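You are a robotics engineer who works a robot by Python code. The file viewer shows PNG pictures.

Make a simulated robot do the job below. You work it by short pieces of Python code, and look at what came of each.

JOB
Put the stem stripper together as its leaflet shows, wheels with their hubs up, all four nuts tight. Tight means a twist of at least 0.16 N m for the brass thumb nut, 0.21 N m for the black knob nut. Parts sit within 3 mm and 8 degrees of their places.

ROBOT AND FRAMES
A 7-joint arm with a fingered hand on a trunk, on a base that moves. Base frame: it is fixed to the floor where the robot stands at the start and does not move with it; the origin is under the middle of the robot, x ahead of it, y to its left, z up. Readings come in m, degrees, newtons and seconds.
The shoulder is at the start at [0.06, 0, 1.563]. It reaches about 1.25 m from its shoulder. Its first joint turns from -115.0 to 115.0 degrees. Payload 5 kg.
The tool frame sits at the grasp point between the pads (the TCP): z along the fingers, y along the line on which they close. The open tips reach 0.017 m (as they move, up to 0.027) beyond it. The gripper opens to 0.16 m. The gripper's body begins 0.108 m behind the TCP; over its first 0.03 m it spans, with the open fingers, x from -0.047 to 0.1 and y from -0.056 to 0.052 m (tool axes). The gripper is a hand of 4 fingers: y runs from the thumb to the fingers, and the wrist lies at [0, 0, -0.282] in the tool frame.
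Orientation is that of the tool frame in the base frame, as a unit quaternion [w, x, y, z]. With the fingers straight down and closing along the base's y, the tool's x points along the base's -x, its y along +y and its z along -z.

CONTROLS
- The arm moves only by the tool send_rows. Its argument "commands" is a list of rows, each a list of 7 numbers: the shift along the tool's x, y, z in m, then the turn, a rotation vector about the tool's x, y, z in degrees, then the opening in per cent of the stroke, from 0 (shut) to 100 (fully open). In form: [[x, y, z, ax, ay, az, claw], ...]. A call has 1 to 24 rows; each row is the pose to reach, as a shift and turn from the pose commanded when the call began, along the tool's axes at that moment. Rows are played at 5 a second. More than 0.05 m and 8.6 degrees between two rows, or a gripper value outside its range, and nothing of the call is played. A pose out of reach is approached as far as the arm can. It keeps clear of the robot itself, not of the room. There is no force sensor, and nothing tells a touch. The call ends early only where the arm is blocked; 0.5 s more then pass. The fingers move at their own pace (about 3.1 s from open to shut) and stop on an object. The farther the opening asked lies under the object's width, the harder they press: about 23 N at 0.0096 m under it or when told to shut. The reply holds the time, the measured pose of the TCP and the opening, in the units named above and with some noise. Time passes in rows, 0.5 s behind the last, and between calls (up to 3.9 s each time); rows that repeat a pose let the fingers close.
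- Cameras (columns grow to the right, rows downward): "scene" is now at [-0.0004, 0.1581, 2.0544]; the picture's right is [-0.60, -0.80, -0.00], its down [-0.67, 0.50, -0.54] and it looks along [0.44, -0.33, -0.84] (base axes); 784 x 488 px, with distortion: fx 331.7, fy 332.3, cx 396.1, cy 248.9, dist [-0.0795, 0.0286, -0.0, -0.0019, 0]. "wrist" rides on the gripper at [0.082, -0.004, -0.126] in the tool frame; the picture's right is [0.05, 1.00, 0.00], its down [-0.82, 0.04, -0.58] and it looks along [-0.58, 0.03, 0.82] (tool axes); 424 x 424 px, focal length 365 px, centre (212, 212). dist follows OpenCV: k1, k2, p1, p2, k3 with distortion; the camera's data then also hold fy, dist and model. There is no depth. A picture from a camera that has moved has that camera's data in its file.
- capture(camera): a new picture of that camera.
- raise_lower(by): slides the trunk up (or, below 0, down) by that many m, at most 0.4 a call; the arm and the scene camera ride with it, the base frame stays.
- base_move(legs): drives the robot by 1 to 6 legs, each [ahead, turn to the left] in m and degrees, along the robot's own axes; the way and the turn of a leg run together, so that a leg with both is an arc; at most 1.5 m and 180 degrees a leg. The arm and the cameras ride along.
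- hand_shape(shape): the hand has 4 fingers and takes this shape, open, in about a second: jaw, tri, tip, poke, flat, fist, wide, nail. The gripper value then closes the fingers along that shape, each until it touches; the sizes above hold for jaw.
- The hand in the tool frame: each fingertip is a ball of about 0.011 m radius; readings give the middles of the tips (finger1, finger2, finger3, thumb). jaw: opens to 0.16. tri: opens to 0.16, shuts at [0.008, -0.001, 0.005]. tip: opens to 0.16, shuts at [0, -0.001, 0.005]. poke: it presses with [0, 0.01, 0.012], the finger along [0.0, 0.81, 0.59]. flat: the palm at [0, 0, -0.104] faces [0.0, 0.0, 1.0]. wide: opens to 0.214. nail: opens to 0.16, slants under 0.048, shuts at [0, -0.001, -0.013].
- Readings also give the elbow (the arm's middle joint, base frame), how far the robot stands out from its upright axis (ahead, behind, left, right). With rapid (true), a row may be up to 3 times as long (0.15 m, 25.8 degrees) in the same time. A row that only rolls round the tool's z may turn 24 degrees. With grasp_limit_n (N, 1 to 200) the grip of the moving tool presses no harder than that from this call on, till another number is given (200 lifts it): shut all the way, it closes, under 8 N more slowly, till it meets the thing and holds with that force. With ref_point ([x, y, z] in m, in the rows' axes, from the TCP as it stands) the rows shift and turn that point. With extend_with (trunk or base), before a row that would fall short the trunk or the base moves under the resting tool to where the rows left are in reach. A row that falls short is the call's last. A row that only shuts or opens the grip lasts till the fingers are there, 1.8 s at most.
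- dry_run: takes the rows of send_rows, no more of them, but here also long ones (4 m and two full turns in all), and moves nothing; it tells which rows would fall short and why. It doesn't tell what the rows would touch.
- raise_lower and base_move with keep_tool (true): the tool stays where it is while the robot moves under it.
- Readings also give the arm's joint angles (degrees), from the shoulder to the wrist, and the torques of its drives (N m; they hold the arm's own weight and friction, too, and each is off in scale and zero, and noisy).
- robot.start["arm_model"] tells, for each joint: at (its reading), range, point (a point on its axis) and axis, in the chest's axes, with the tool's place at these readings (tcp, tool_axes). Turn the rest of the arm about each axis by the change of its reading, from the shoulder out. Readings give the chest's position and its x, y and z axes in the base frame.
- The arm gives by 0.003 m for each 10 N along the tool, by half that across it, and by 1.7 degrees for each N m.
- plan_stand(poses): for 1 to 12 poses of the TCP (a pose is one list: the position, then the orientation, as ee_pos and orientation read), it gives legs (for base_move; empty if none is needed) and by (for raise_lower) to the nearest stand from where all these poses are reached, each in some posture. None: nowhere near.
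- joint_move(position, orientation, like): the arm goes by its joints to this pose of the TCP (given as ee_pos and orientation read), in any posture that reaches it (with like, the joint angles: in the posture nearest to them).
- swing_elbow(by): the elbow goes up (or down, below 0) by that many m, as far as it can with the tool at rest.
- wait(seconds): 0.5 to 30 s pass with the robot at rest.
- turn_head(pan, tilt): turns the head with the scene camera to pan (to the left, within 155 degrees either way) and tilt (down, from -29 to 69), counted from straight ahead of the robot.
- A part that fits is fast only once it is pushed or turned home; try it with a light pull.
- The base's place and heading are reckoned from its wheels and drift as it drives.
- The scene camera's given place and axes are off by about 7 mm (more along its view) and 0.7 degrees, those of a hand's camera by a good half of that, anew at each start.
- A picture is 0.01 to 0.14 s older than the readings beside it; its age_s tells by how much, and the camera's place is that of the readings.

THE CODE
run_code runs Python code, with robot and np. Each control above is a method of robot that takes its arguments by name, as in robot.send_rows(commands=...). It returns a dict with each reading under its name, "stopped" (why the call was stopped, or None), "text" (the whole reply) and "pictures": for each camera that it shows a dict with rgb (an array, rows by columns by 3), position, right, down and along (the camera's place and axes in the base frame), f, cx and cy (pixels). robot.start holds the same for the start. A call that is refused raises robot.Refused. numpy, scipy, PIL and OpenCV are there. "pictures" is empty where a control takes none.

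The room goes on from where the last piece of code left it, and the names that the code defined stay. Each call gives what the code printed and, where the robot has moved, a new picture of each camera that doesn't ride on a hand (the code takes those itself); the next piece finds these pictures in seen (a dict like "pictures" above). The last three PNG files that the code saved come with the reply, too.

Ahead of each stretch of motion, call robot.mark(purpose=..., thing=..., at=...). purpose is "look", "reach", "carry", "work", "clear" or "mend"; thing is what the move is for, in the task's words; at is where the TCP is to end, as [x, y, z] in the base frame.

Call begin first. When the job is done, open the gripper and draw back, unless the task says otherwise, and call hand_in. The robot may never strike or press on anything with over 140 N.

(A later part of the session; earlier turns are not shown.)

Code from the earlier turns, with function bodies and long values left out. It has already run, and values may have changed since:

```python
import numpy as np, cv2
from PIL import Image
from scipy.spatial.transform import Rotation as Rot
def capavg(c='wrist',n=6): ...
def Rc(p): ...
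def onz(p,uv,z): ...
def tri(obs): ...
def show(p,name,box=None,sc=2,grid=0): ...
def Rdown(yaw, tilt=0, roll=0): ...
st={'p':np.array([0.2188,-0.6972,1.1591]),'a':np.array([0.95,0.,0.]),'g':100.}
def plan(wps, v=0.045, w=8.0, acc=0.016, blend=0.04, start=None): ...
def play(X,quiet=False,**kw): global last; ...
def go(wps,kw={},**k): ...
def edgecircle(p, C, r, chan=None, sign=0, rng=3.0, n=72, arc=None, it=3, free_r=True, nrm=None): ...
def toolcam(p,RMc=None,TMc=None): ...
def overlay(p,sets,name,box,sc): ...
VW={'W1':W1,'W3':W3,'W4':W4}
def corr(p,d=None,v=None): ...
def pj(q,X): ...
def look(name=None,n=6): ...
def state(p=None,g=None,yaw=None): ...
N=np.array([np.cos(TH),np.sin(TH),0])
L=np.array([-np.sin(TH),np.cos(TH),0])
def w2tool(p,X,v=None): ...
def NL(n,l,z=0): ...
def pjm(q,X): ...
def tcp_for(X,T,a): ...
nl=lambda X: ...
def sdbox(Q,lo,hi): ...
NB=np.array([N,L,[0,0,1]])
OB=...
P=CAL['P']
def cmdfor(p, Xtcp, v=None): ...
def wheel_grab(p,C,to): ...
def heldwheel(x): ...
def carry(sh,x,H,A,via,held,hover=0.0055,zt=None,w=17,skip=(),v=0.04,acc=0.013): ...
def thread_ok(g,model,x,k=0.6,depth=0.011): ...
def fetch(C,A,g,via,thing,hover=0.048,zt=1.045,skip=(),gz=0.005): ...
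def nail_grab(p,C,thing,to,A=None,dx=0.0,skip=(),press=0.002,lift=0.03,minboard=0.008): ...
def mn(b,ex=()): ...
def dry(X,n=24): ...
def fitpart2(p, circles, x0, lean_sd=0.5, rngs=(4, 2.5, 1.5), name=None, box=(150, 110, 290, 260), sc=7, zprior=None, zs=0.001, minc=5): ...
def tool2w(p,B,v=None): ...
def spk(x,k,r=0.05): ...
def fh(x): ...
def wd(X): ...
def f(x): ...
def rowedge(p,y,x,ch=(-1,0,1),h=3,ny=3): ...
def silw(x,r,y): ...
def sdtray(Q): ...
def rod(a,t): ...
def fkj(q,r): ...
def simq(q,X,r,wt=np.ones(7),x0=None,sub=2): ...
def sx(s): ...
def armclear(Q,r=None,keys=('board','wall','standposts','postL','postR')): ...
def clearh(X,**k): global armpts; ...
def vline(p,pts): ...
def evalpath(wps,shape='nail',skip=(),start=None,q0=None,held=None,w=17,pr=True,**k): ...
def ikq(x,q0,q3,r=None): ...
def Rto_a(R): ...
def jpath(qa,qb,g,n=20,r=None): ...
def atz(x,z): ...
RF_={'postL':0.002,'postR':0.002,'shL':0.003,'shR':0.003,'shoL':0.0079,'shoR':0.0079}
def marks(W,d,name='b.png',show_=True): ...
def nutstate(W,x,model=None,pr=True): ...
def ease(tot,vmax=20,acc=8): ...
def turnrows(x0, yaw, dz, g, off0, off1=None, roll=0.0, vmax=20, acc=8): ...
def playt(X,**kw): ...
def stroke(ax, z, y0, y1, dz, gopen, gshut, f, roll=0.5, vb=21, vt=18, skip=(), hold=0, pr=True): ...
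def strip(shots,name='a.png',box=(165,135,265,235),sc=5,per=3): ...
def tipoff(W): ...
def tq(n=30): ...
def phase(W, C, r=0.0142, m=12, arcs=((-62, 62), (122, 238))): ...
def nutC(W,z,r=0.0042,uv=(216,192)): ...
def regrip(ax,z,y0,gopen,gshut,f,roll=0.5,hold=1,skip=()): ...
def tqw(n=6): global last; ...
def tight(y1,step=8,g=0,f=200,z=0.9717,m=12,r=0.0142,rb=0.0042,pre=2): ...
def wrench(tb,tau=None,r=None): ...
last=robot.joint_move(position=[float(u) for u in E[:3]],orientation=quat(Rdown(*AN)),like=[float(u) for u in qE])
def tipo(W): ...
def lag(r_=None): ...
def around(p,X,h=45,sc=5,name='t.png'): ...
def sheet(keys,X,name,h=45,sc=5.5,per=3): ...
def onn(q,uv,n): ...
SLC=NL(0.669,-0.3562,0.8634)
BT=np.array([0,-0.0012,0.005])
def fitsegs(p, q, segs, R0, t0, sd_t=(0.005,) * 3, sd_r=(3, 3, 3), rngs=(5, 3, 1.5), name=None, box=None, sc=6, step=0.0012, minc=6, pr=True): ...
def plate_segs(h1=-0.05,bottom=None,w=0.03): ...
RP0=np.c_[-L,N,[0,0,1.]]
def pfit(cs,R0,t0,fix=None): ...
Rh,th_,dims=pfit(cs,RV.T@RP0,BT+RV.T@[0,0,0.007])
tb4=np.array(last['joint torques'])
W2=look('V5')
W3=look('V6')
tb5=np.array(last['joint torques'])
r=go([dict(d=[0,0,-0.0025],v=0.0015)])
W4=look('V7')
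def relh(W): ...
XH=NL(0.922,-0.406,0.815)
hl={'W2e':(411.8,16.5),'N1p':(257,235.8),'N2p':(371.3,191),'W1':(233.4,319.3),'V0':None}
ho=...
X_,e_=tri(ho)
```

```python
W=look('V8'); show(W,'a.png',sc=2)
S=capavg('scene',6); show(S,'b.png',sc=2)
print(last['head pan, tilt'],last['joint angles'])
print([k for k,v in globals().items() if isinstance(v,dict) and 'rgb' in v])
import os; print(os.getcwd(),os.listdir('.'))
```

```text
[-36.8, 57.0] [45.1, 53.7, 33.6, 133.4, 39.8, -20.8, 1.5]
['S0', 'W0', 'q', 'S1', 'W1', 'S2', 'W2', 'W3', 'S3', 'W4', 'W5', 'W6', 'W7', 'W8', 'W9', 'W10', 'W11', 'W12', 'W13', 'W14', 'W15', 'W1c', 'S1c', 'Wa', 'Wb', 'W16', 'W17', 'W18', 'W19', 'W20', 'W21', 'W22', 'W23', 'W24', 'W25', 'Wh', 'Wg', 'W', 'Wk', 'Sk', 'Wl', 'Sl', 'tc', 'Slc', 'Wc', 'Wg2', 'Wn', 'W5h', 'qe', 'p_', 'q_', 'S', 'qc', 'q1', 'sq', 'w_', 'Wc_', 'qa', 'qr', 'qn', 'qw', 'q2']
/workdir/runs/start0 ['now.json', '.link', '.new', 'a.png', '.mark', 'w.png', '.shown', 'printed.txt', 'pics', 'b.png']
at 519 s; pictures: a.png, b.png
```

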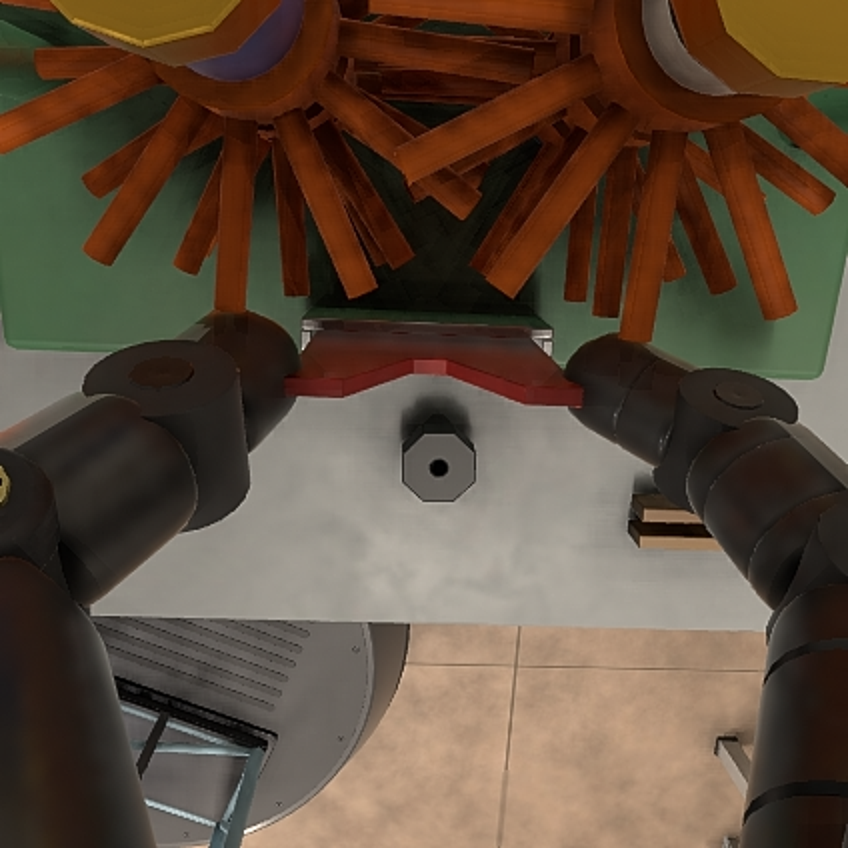

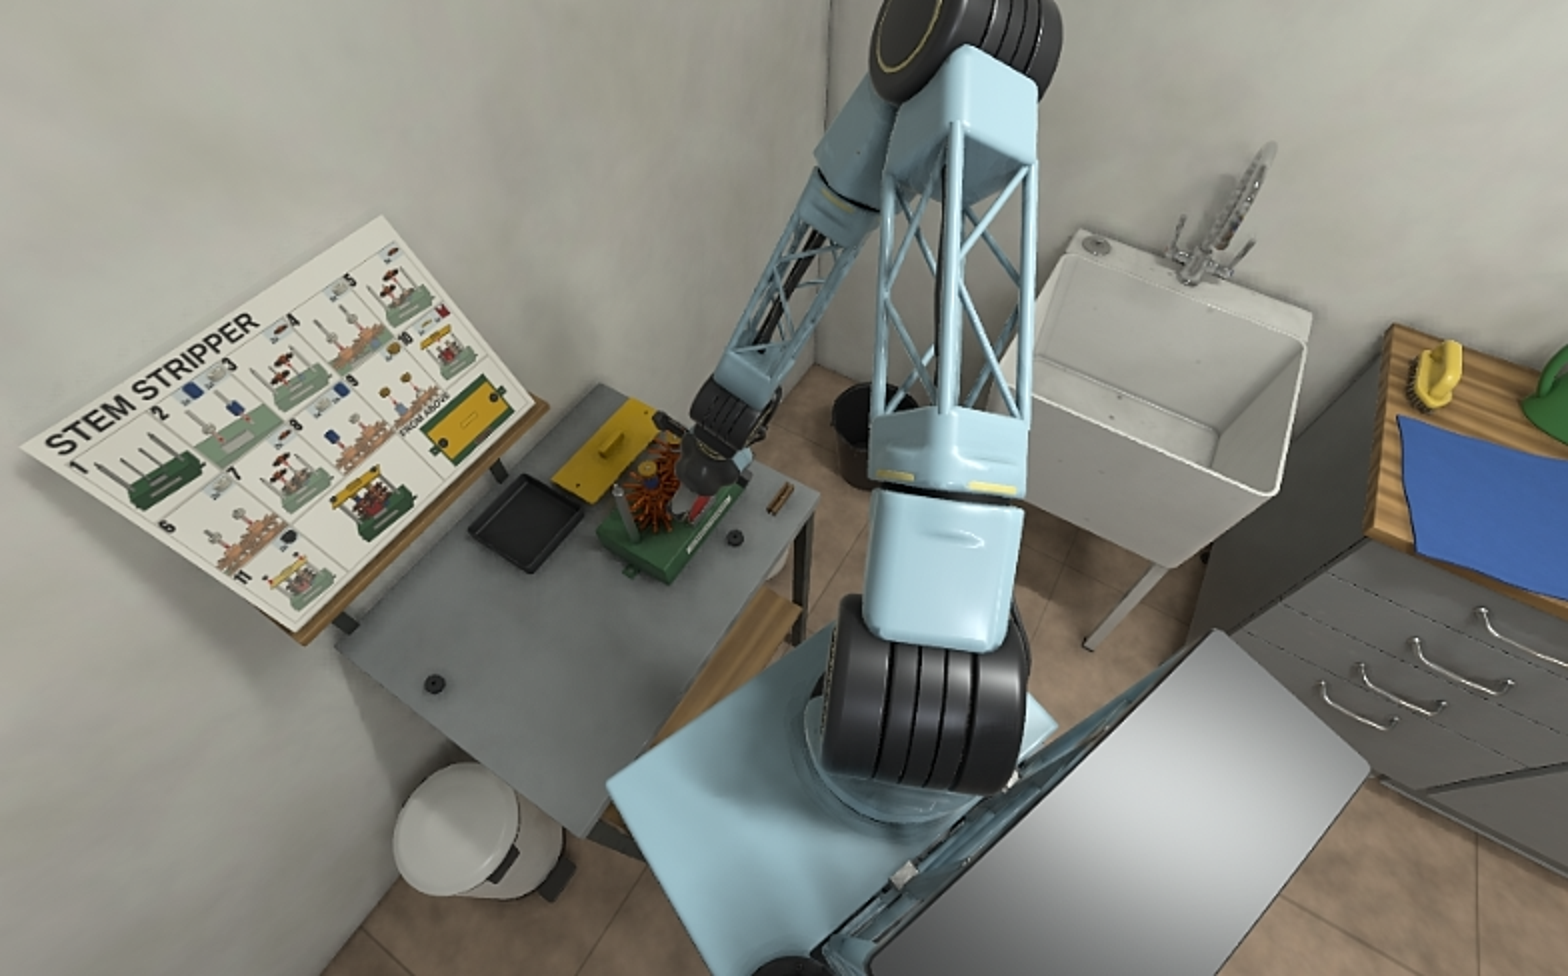

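```python
I=Image.new('RGB',(424*3,424*2))
for i,k in enumerate(['W1','W3','W4','W5','W12','W16']): I.paste(Image.fromarray(VW[k]['rgb']),(424*(i%3),424*(i//3)))
I.save('a.png')
show(S,'b.png',box=(110,140,350,330),sc=5)
```

```text
at 519 s; pictures: a.png, b.png
```

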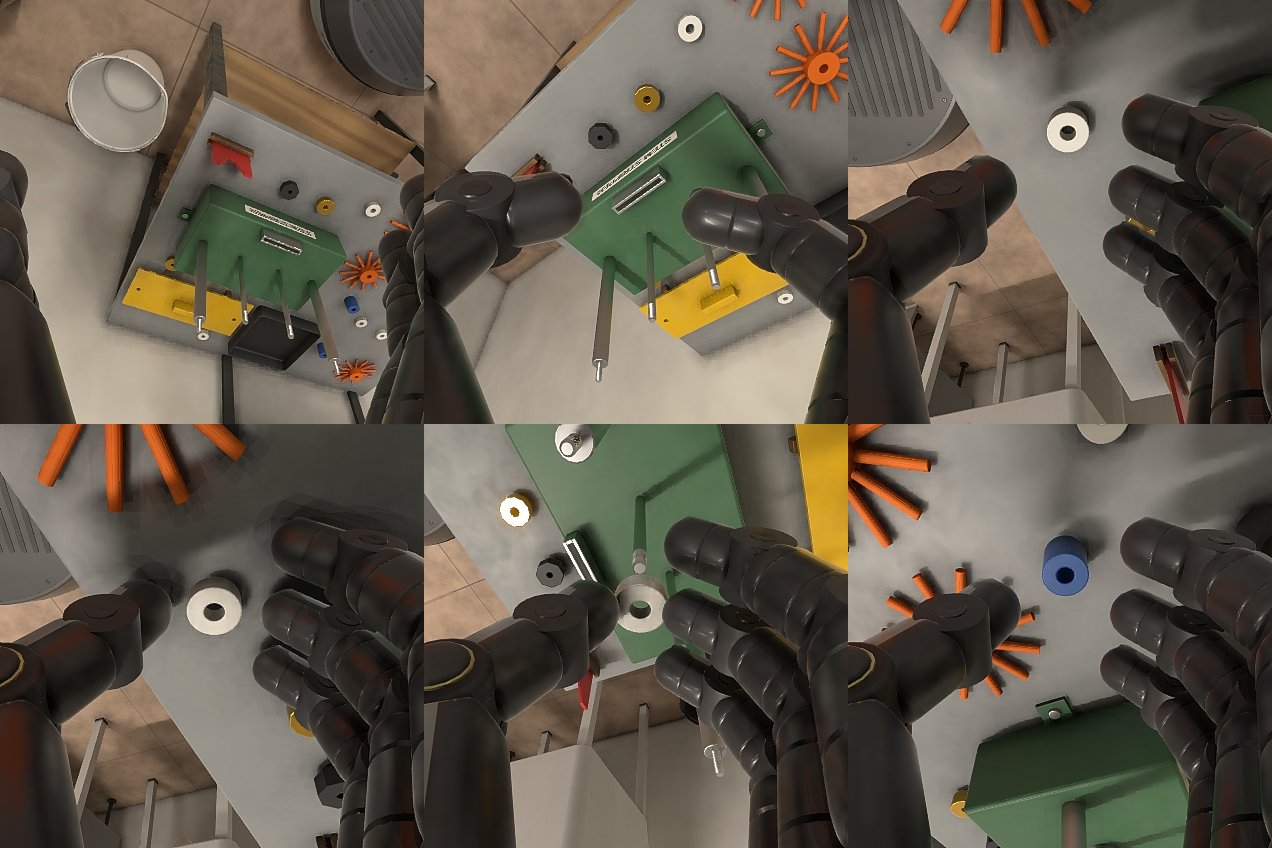

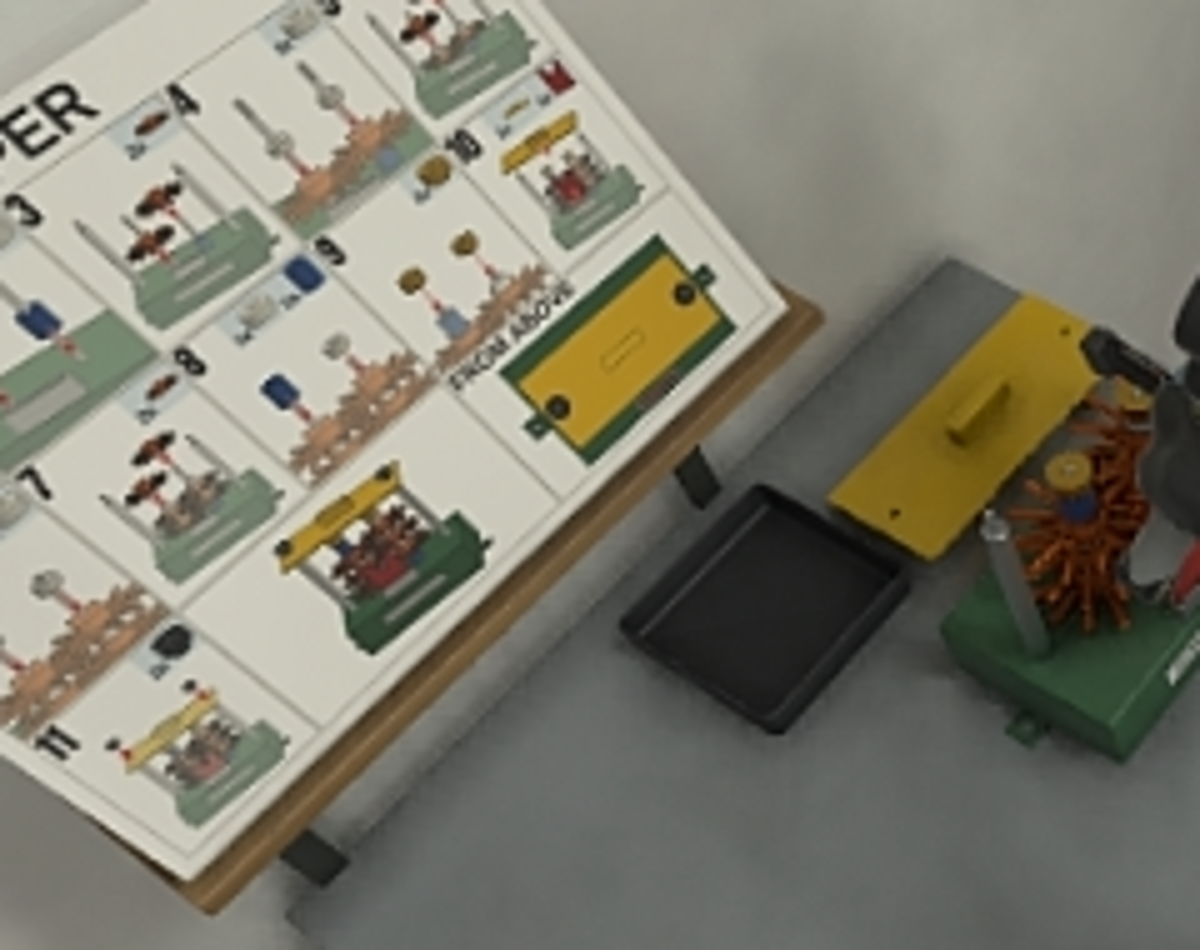

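```python
print(nl(st['p']), last['grip_width'])
HC=NL(0.9225,-0.4065,0.82)
p0=st['p'].copy()
x_open=state(g=72); x_open[:3]=p0-N*0.002
s0=dict(p=x_open[:3],a=st['a'].copy(),g=72/1.6)
wps=[dict(p=p0-N*0.008+[0,0,0.03],b=0.012,v=0.025),
     dict(p=NL(0.672,-0.362,1.045),tilt=-8,yaw=-190,g=60,b=0.04),
     dict(p=NL(0.80,-0.425,1.065),tilt=0,yaw=-135,roll=1.2,g=44,b=0.05),
     dict(p=NL(0.9225,-0.425,1.01),yaw=-111.5,g=40,b=0.06),
     dict(p=NL(0.9225,-0.4085,0.865))]
X,Q,b,ac=evalpath(wps,shape='tip',start=s0,skip=('vplate',))
print(wd(X).min(), Q[:,5].round(), Q[:,4].round())
for i in range(len(X)):
    bb=clearh(X[i:i+1],shape='tip'); print(i,nl(X[i,:3]),X[i,3:].round(1),mn(bb),'|',mn(bb,ex=('vplate','stackL','stackR')))
```

```text
n 0.6682 l -0.3568 z 0.9085 0.0546
19 q [ -4.  64. -10.  82.  16.  34. -36.] q4max 135.0 {'board': (25, 'cam', 16), 'wall': (15, 'f3', 15), 'postR': (19, 'f1', 3), 'stackL': (5, 'th', 0), 'stackR': (6, 'f2', 0)} arm {'board': (53, 18)}
0.4499482507555548 [-19. -15.  -4.  14.  22.  26.  29.  31.  33.  35.  37.  38.  40.  41.  41.  39.  36.  35.  34.] [41. 44. 52. 54. 43. 39. 35. 31. 28. 25. 22. 19. 18. 16. 15. 15. 16. 16. 16.]
0 n 0.6632 l -0.3568 z 0.9233 [-201.7  -18.9    1.1   45. ] vplate-th 5 | postR-f1 30
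1 n 0.6612 l -0.3572 z 0.9470 [-200.7  -18.     1.1   44.4] stackR-f2 11 | postR-f1 30
2 n 0.6644 l -0.3586 z 0.9763 [-197.5  -15.     1.1   42.3] postR-f1 21 | postR-f1 21
3 n 0.6694 l -0.3609 z 1.0177 [-192.8  -10.8    1.1   39.4] postR-f1 26 | postR-f1 26
4 n 0.6819 l -0.3669 z 1.0447 [-185.9   -7.6    1.1   36.8] postR-f1 46 | postR-f1 46
5 n 0.6992 l -0.3754 z 1.0493 [-178.3   -6.3    1.1   35.4] postR-f2 49 | postR-f2 49
6 n 0.7169 l -0.3841 z 1.0520 [-170.7   -5.2    1.1   34. ] postR-f2 45 | postR-f2 45
7 n 0.7346 l -0.3928 z 1.0548 [-163.1   -4.1    1.2   32.6] postR-f2 48 | postR-f2 48
8 n 0.7523 l -0.4015 z 1.0576 [-155.5   -3.     1.2   31.2] postR-f2 58 | postR-f2 58
9 n 0.7700 l -0.4102 z 1.0603 [-147.9   -1.9    1.2   29.8] postR-th 70 | postR-th 70
10 n 0.7887 l -0.4186 z 1.0621 [-140.3   -0.8    1.2   28.5] postR-th 65 | postR-th 65
11 n 0.8158 l -0.4237 z 1.0563 [-132.6   -0.2    1.2   27.3] postR-th 67 | postR-th 67
12 n 0.8523 l -0.4250 z 1.0415 [-125.     0.     1.2   26.4] board-cam 58 | board-cam 58
13 n 0.8903 l -0.4246 z 1.0212 [-117.7    0.     1.2   25.7] board-cam 37 | board-cam 37
14 n 0.9160 l -0.4221 z 0.9872 [-112.7    0.     1.2   25.1] wall-f1 21 | wall-f1 21
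15 n 0.9225 l -0.4176 z 0.9450 [-111.5    0.     1.2   25. ] wall-f3 15 | wall-f3 15
16 n 0.9225 l -0.4130 z 0.9045 [-111.5    0.     1.2   25. ] wall-f3 15 | wall-f3 15
17 n 0.9225 l -0.4099 z 0.8774 [-111.5    0.     1.2   25. ] wall-f3 15 | wall-f3 15
18 n 0.9225 l -0.4085 z 0.8650 [-111.5    0.     1.2   25. ] wall-f3 15 | wall-f3 15
at 519 s; pictures: none, as the robot has not moved
```

```python
robot.mark(purpose='clear',thing='red V-plate',at=[float(u) for u in X[3,:3]])
x_open=state(g=68)
wps[0]['g']=72
X0=plan(wps,start=dict(p=st['p'].copy(),a=st['a'].copy(),g=68/1.6))
play(np.vstack([[x_open],X0[:4]]),grasp_limit_n=8)
W=look('V9',n=3)
robot.mark(purpose='reach',thing='yellow cover',at=[float(u) for u in X0[-1,:3]])
play(X0[4:])
W=look('C1'); show(W,'a.png',sc=2,grid=40); show(VW['V9'],'b.png',sc=2)
```

```text
t 522.4 pos [0.4887, -0.5793, 1.0171] err mm [-1.5  2.  -0.1] w 0.0634 q [7.4, 32.1, -5.8, 131.4, 52.2, 12.4, -3.8] stop None
t 525.9 pos [0.7091, -0.7186, 0.8641] err mm [ 0.9 -0.1 -0.9] w 0.0399 q [-0.3, 63.9, -4.0, 81.9, 7.6, 33.4, -30.1] stop None
at 526 s; pictures: scene, a.png, b.png
```

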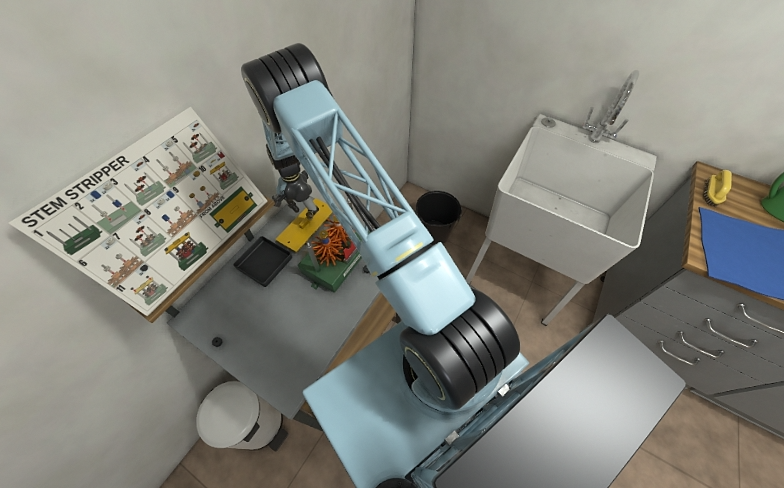

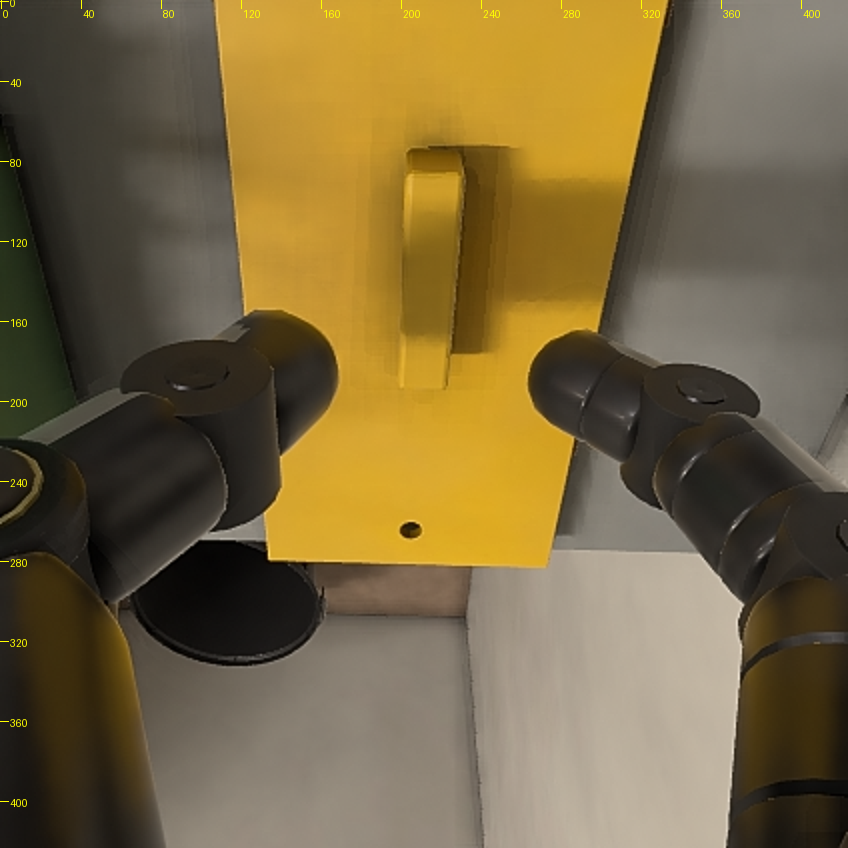

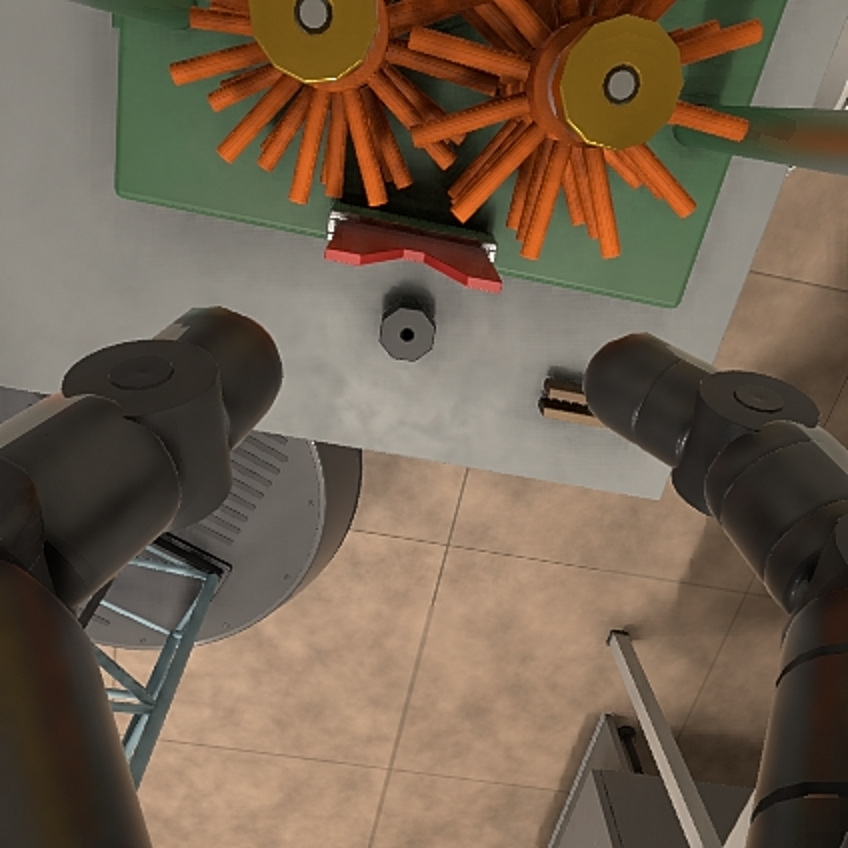

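```python
W=VW['C1']; q=corr(W)
e=edgecircle(q,onz(q,(205,264.5),0.7995),0.0039,sign=0,rng=2.0); print('hole',nl(e['C']),e['r'],e['uv'],e['res'])
for nm,uv,z in [('cornerF',(133.6,279),0.7995),('cornerB',(272.5,283),0.7995),('edgeF',(107.3,2),0.7995),('edgeB',(332.5,2),0.7995),('h1',(199,193),0.82),('h2',(223,194),0.82),('h3',(202,85),0.82),('h4',(230.5,86),0.82),('hb1',(203,73.5),0.7995),('hb2',(229,74.5),0.7995)]:
    print(nm,nl(onz(q,uv,z)))
show(W,'a.png',box=(170,55,270,205),sc=7,grid=10); show(W,'b.png',box=(120,240,290,300),sc=7,grid=10)
```

```text
hole n 0.9230 l -0.5109 z 0.7995 0.003997953663956521 [204.9887 264.7241] 0.05475757978548297
cornerF n 0.8707 l -0.5274 z 0.7995
cornerB n 0.9747 l -0.5277 z 0.7995
edgeF n 0.8711 l -0.3484 z 0.7995
edgeB n 0.9750 l -0.3430 z 0.7995
h1 n 0.9165 l -0.4372 z 0.8200
h2 n 0.9300 l -0.4373 z 0.8200
h3 n 0.9159 l -0.3778 z 0.8200
h4 n 0.9292 l -0.3777 z 0.8200
hb1 n 0.9163 l -0.3779 z 0.7995
hb2 n 0.9296 l -0.3777 z 0.7995
at 526 s; pictures: a.png, b.png
```

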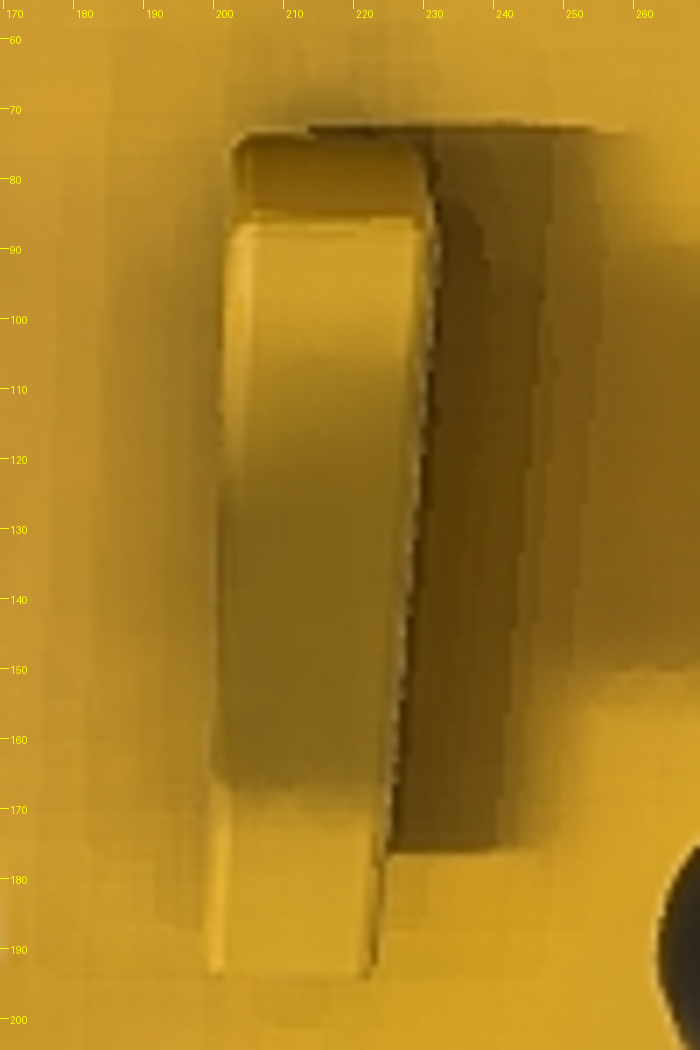

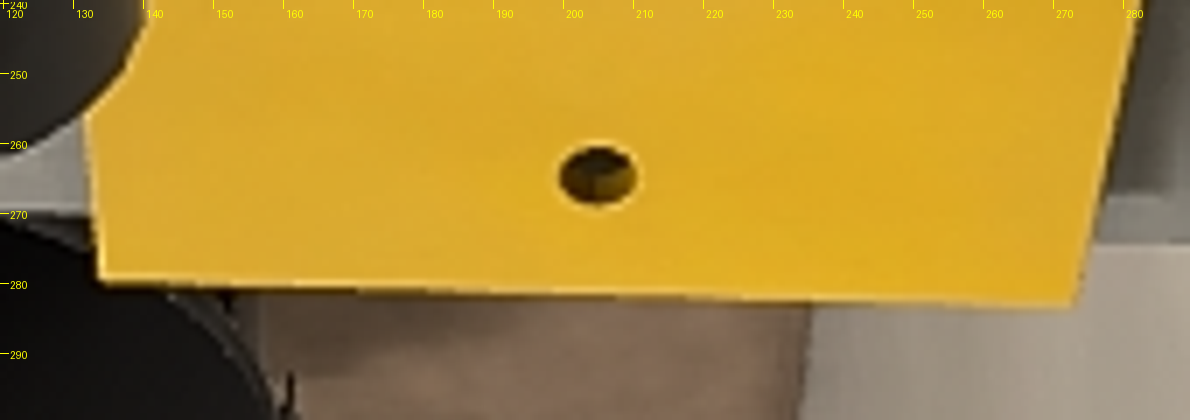

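```python
W=VW['C1']; a=(-111.5,0,1.2)
Xt=tcp_for(NL(0.9229,-0.4076,0.8150),BT,a); pc=cmdfor(W,Xt); print(nl(Xt),nl(pc))
X=plan([dict(p=pc+[0,0,0.02],g=32,b=0.01),dict(p=pc,g=28,v=0.012)])
b=clearh(X,shape='tip'); print(mn(b),mn(b,ex=('cover',)))
robot.mark(purpose='reach',thing='yellow cover',at=[float(u) for u in pc])
xc=X[-1].copy(); xc[6]=0
play(np.vstack([X,[xc]*3]),grasp_limit_n=18)
W=look('C2'); show(W,'a.png',sc=2,grid=40); print(last['fingertips'],last['grip_width'],last['joint torques'])
```

```text
n 0.9240 l -0.4076 z 0.8200 n 0.9233 l -0.4076 z 0.8189
cover-th 2 wall-f3 14
t 529.7 pos [0.7098, -0.7172, 0.8183] err mm [ 0.5  0.8 -0.6] w 0.0109 q [-0.2, 68.2, -3.6, 79.7, 7.6, 31.2, -29.9] stop None
[[0.0297, 0.0961, 0.004], [-0.001, 0.0128, 0.0054], [-0.0296, 0.0944, 0.0043], [-0.0002, -0.0179, 0.0029]] 0.0109 [-0.51, -48.99, -0.7, -11.28, -0.22, -0.45, -0.02]
at 530 s; pictures: scene, a.png
```

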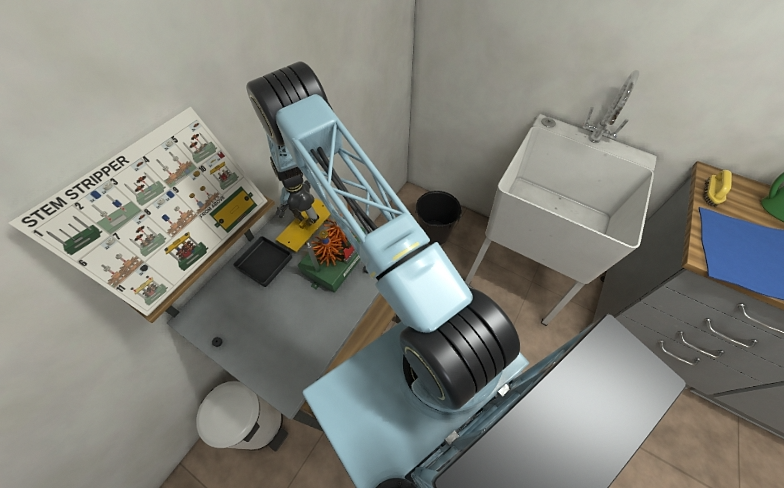

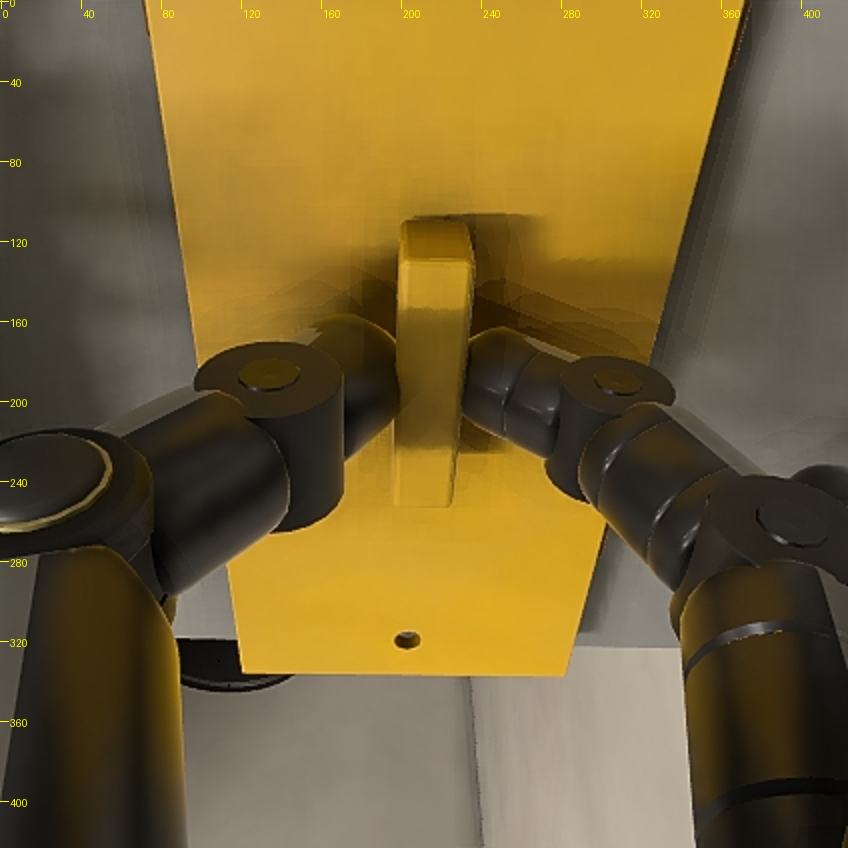

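```python
R0n=np.c_[N,L,[0,0,1.]]
def circ(c,r,n=10): 
    t=np.linspace(0,2*np.pi,n+1); pts=np.c_[c[0]+r*np.cos(t),c[1]+r*np.sin(t),c[2]+0*t]; return list(zip(pts[:-1],pts[1:]))
hw,hl=0.052,0.120
def coversegs(kind):
    s=[((-hw+.002,-hl,0),(hw-.002,-hl,0))]+circ((0,-0.103,0),0.0041)
    if kind==1: s+=[((-hw,-hl+.002,0),(-hw,-0.098,0)),((hw,-hl+.002,0),(hw,-0.075,0)),((-hw,-0.01,0),(-hw,0.055,0)),((hw,-0.015,0),(hw,0.06,0))]
    else: s+=[((-hw,-hl+.002,0),(-hw,-0.072,0)),((hw,-hl+.002,0),(hw,-0.055,0)),((-hw,0.004,0),(-hw,0.07,0)),((hw,0.004,0),(hw,0.07,0))]
    s+=[((-0.005,-0.030,0.020),(0.005,-0.030,0.020)),((-0.005,0.030,0.020),(0.005,0.030,0.020))]
    return s
def rep(R,t,nm=''):
    e=Rot.from_matrix(R0n.T@R).as_rotvec(degrees=True); print(nm,'centre',nl(t),'rot about n,l,z',e.round(2),'holeR',nl(t+R@[0,-0.103,0]),'holeL',nl(t+R@[0,0.103,0]))
R1,t1=fitsegs(VW['C1'],corr(VW['C1']),coversegs(1),R0n,NL(0.9229,-0.4076,0.7995),name='a.png',box=(60,0,380,350),sc=2.8); rep(R1,t1)
R2,t2=fitsegs(VW['C2'],corr(VW['C2']),coversegs(2),R0n,NL(0.9229,-0.4076,0.7995),rngs=(8,5,3,1.5),name='b.png',box=(60,0,380,350),sc=2.8); rep(R2,t2)
```

```text
moved mm [0.12 0.21 0.82] deg [ 0.03  0.01 -0.04] med px 0.11 284 / 286
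 centre n 0.9230 l -0.4074 z 0.8003 rot about n,l,z [ 0.03  0.01 -0.04] holeR n 0.9229 l -0.5104 z 0.8003 holeL n 0.9231 l -0.3044 z 0.8004
moved mm [-1.92  1.14  0.08] deg [ 0.06  0.7  -0.08] med px 0.11 312 / 319
 centre n 0.9210 l -0.4065 z 0.7996 rot about n,l,z [ 0.06  0.7  -0.08] holeR n 0.9208 l -0.5095 z 0.7995 holeL n 0.9211 l -0.3035 z 0.7997
at 530 s; pictures: a.png, b.png
```

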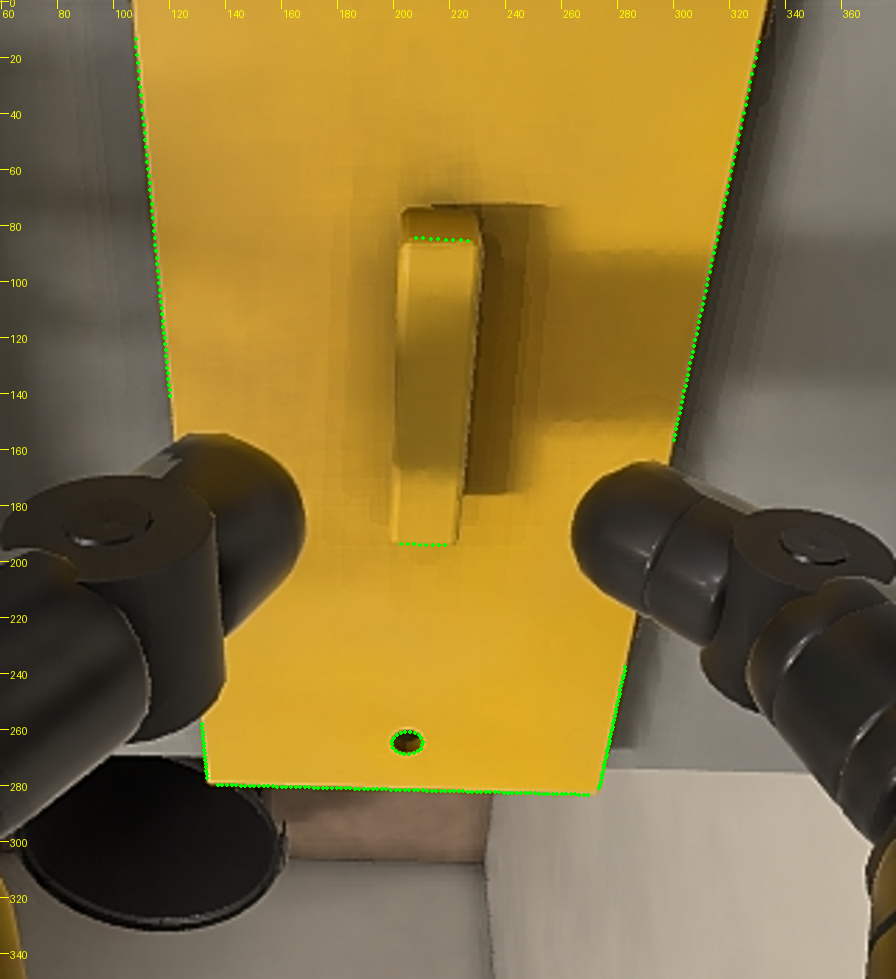

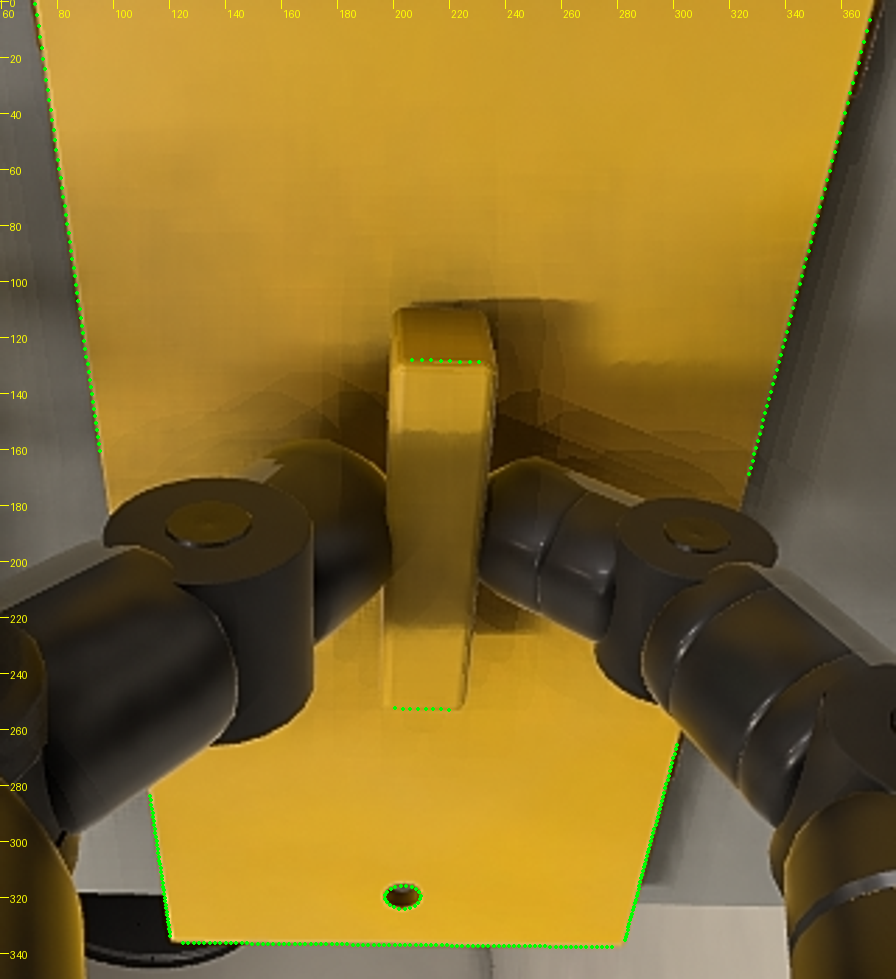

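```python
def inhand(W,R,t):
    q=corr(W); tcq=corr(toolcam(W)); M=Rc(tcq)@Rc(q).T
    return M@R, w2tool(W,t)
Rh,th=inhand(VW['C2'],R2,t2); print((th*1000).round(2),Rh.round(4))
def heldcover(Rh,th):
    pts=[(n_,l_,-0.002) for n_ in np.linspace(-0.05,0.05,11) for l_ in np.linspace(-0.118,0.118,30)]
    return np.c_[np.array(pts)@Rh.T+th,np.full(len(pts),0.002)]
HELD=heldcover(Rh,th)
oldcover=OB.pop('cover'); OB['strips']=lambda Q:np.minimum(sdbox(Q,[0.861,-0.482,0.78],[0.985,-0.462,0.795]),sdbox(Q,[0.861,-0.35,0.78],[0.985,-0.33,0.795]))
p0=st['p'].copy()
robot.mark(purpose='carry',thing='yellow cover',at=[float(u) for u in NL(0.7325,-0.3565,1.013)])
X=plan([dict(p=p0+[0,0,0.03]-L*0.002,v=0.014)],acc=0.008); print(len(X))
play(X,grasp_limit_n=18)
W=look('C3')
def fitcover(W,Rh,th,name='b.png',rngs=(6,3,1.5),pr=True):
    tcq=corr(toolcam(W)); R,t=fitsegs(W,tcq,coversegs(2),Rh,th,rngs=rngs,name=name,box=(60,0,380,350),sc=2.8,pr=pr)
    if pr: print('in hand',(t*1000).round(2),'holeR',((t+R@[0,-0.103,0])*1000).round(2),'holeL',((t+R@[0,0.103,0])*1000).round(2))
    return R,t
Rh3,th3=fitcover(W,Rh,th); print(last['fingertips'],last['joint torques'])
```

```text
[-0.99 -2.02 19.29] [[-0.0018  1.      0.0015]
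 [ 0.9995  0.0018  0.0325]
 [ 0.0326  0.0014 -0.9994]]
4
t 530.8 pos [0.7093, -0.7196, 0.8495] err mm [0.8 0.3 0.6] w 0.0109 q [0.0, 65.3, -3.6, 81.3, 7.3, 32.5, -29.9] stop None
moved mm [-0.16  0.09 -0.13] deg [0.05 0.55 0.05] med px 0.1 314 / 319
in hand [-0.9  -2.18 19.41] holeR [-103.9    -2.28   19.36] holeL [102.1   -2.09  19.46]
[[0.03, 0.0956, 0.0047], [-0.001, 0.0128, 0.0054], [-0.0296, 0.0944, 0.0043], [-0.0002, -0.0179, 0.0029]] [-1.18, -47.55, -2.99, -12.12, -0.13, -0.23, 0.19]
at 531 s; pictures: scene, b.png
```

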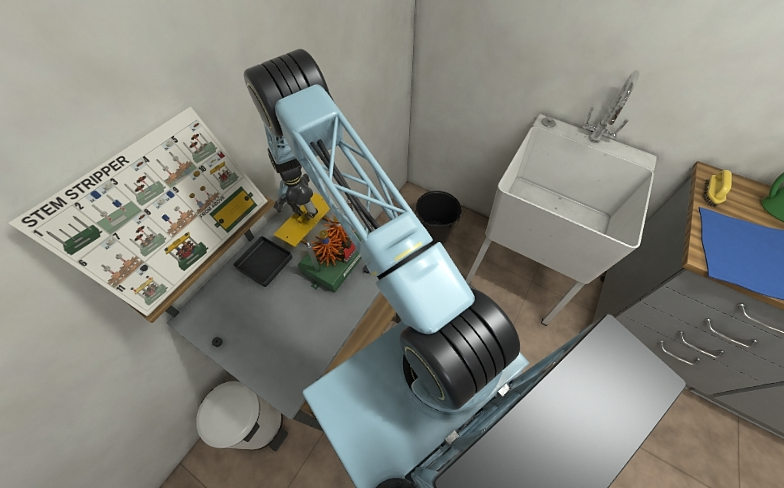

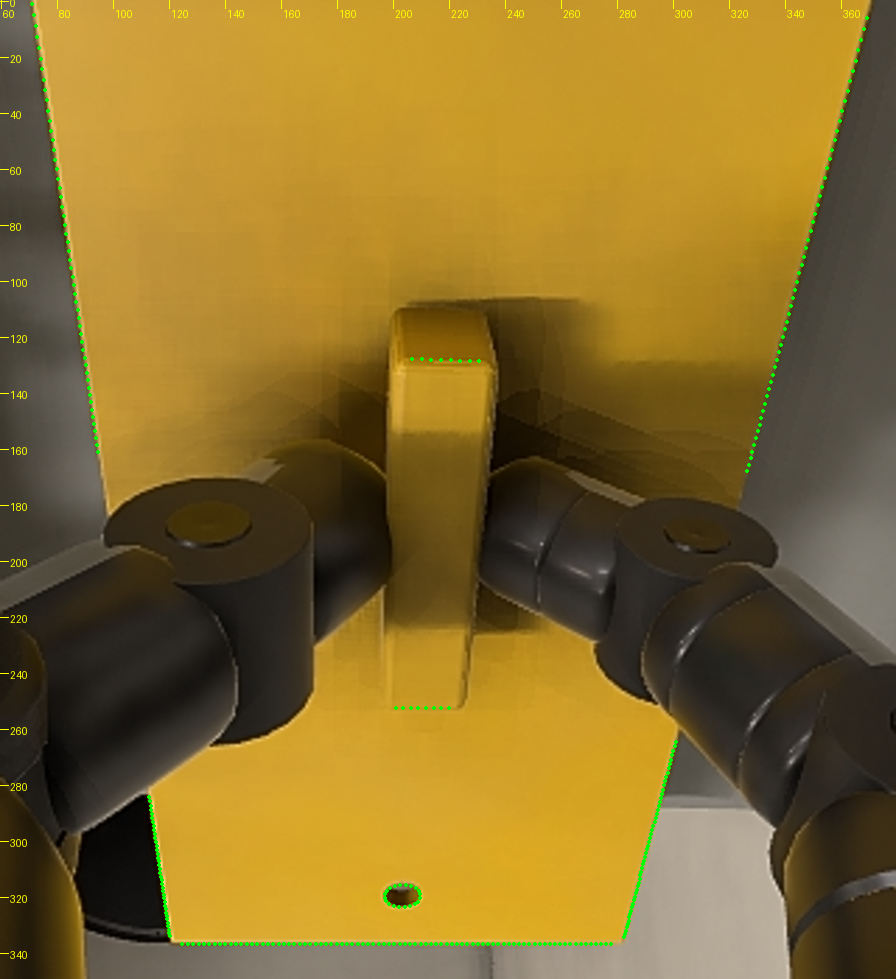

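```python
Rh,th=Rh3,th3; HELD=heldcover(Rh,th)
wps=[dict(p=NL(0.915,-0.418,0.95),roll=2.4,b=0.04),dict(p=NL(0.885,-0.412,1.046),b=0.03),dict(p=NL(0.835,-0.385,1.046),b=0.02),dict(p=NL(0.800,-0.366,1.043))]
X,Q,b,ac=evalpath(wps,shape='tip',held=HELD,w=12,v=0.035,acc=0.010)
print({k:(round(v[0]*1000),v[1],v[2]) for k,v in b.items() if v[0]<0.05})
tcq=corr(toolcam(W)); x=X[-1]; Rx=Rdown(*x[3:6])
for k in ['postR','shoR','shR','shL']: print(k,pj(tcq,Rx.T@(P[k]-x[:3])).round())
assert min(v[0] for v in b.values())>0.009
play(X,grasp_limit_n=18)
W=look('C4',n=8); show(W,'a.png',sc=2.2,grid=40); Rh4,th4=fitcover(W,Rh,th,name=None)
```

```text
12 q [  1.  38.  -4. 109.   7.  31. -32.] q4max 109.0 {'board': (24, 'cam', 5), 'wall': (14, 'f3', 0), 'postL': (17, 'held', 11), 'postR': (17, 'held', 11), 'tray': (30, 'held', 0)} arm {'board': (57, 0)}
{'table': (48, np.str_('held'), 12), 'board': (24, np.str_('cam'), 17), 'wall': (14, np.str_('f3'), 12), 'postL': (17, np.str_('held'), 11), 'postR': (17, np.str_('held'), 11), 'shL': (49, np.str_('held'), 11), 'shR': (49, np.str_('held'), 11), 'tray': (30, np.str_('held'), 12), 'nutL': (48, np.str_('held'), 11), 'nutR': (48, np.str_('held'), 11), 'strips': (34, np.str_('held'), 12)}
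postR [ 98. 288.]
shoR [104. 268.]
shR [ 96. 165.]
shL [78. 34.]
t 533.6 pos [0.6108, -0.6327, 1.0421] err mm [ 0.9  1.4 -0.9] w 0.0109 q [0.2, 38.1, -4.1, 109.4, 6.7, 30.5, -31.4] stop None
moved mm [-0.11 -0.15 -0.17] deg [ 0.02  0.12 -0.01] med px 0.1 310 / 319
in hand [-1.04 -2.3  19.58] holeR [-104.05   -2.42   19.57] holeL [101.96  -2.18  19.59]
at 534 s; pictures: scene, a.png
```

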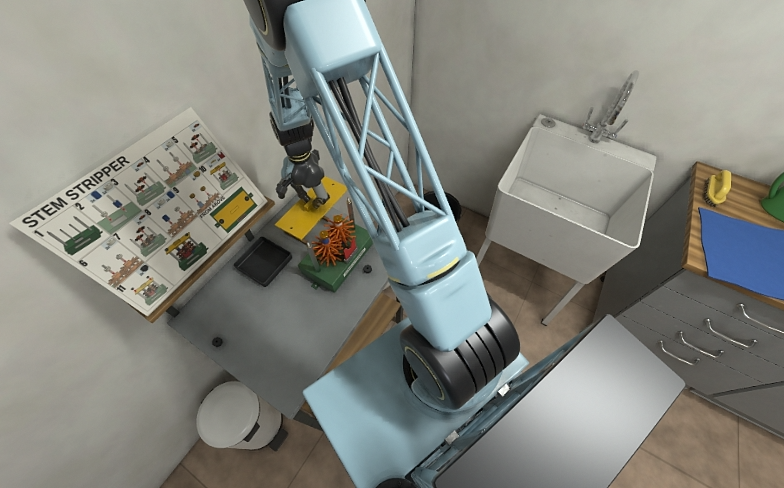

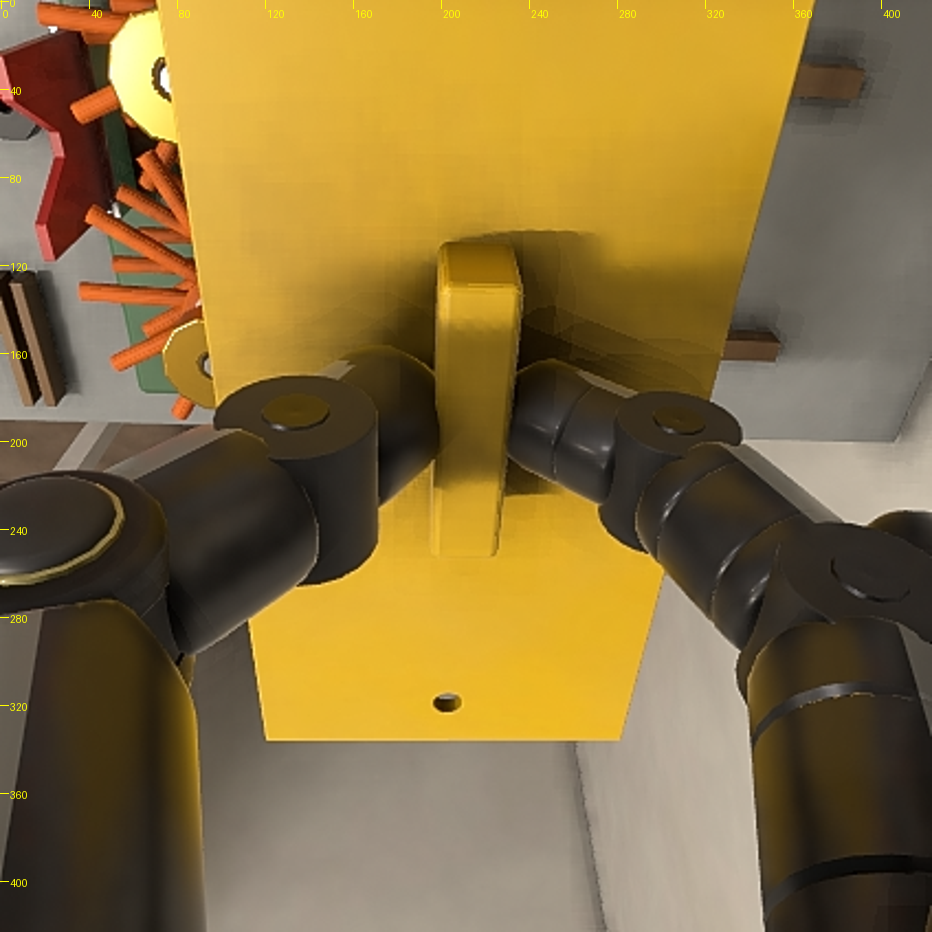

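```python
W=VW['C4']; q=corr(W)
def cpts(C,r,n=40): t=np.linspace(0,2*np.pi,n,endpoint=False); return np.array(C)+r*np.c_[np.cos(t),np.sin(t),0*t]
sets=[(pjm(q,cpts(P[k],r)),(255,0,0)) for k in('shL','shR') for r in(0.0029,0.0042,0.0142)]
overlay(W,sets,'a.png',(40,0,110,70),12); overlay(W,sets,'b.png',(60,130,130,200),12); overlay(W,[(pjm(q,cpts(P['postR'],0.002,12)),(255,0,0))],'c.png',(70,260,130,320),12)
print(RF_)
```

```text
{'postL': 0.002, 'postR': 0.002, 'shL': 0.003, 'shR': 0.003, 'shoL': 0.0079, 'shoR': 0.0079}
at 534 s; pictures: a.png, b.png, c.png
```

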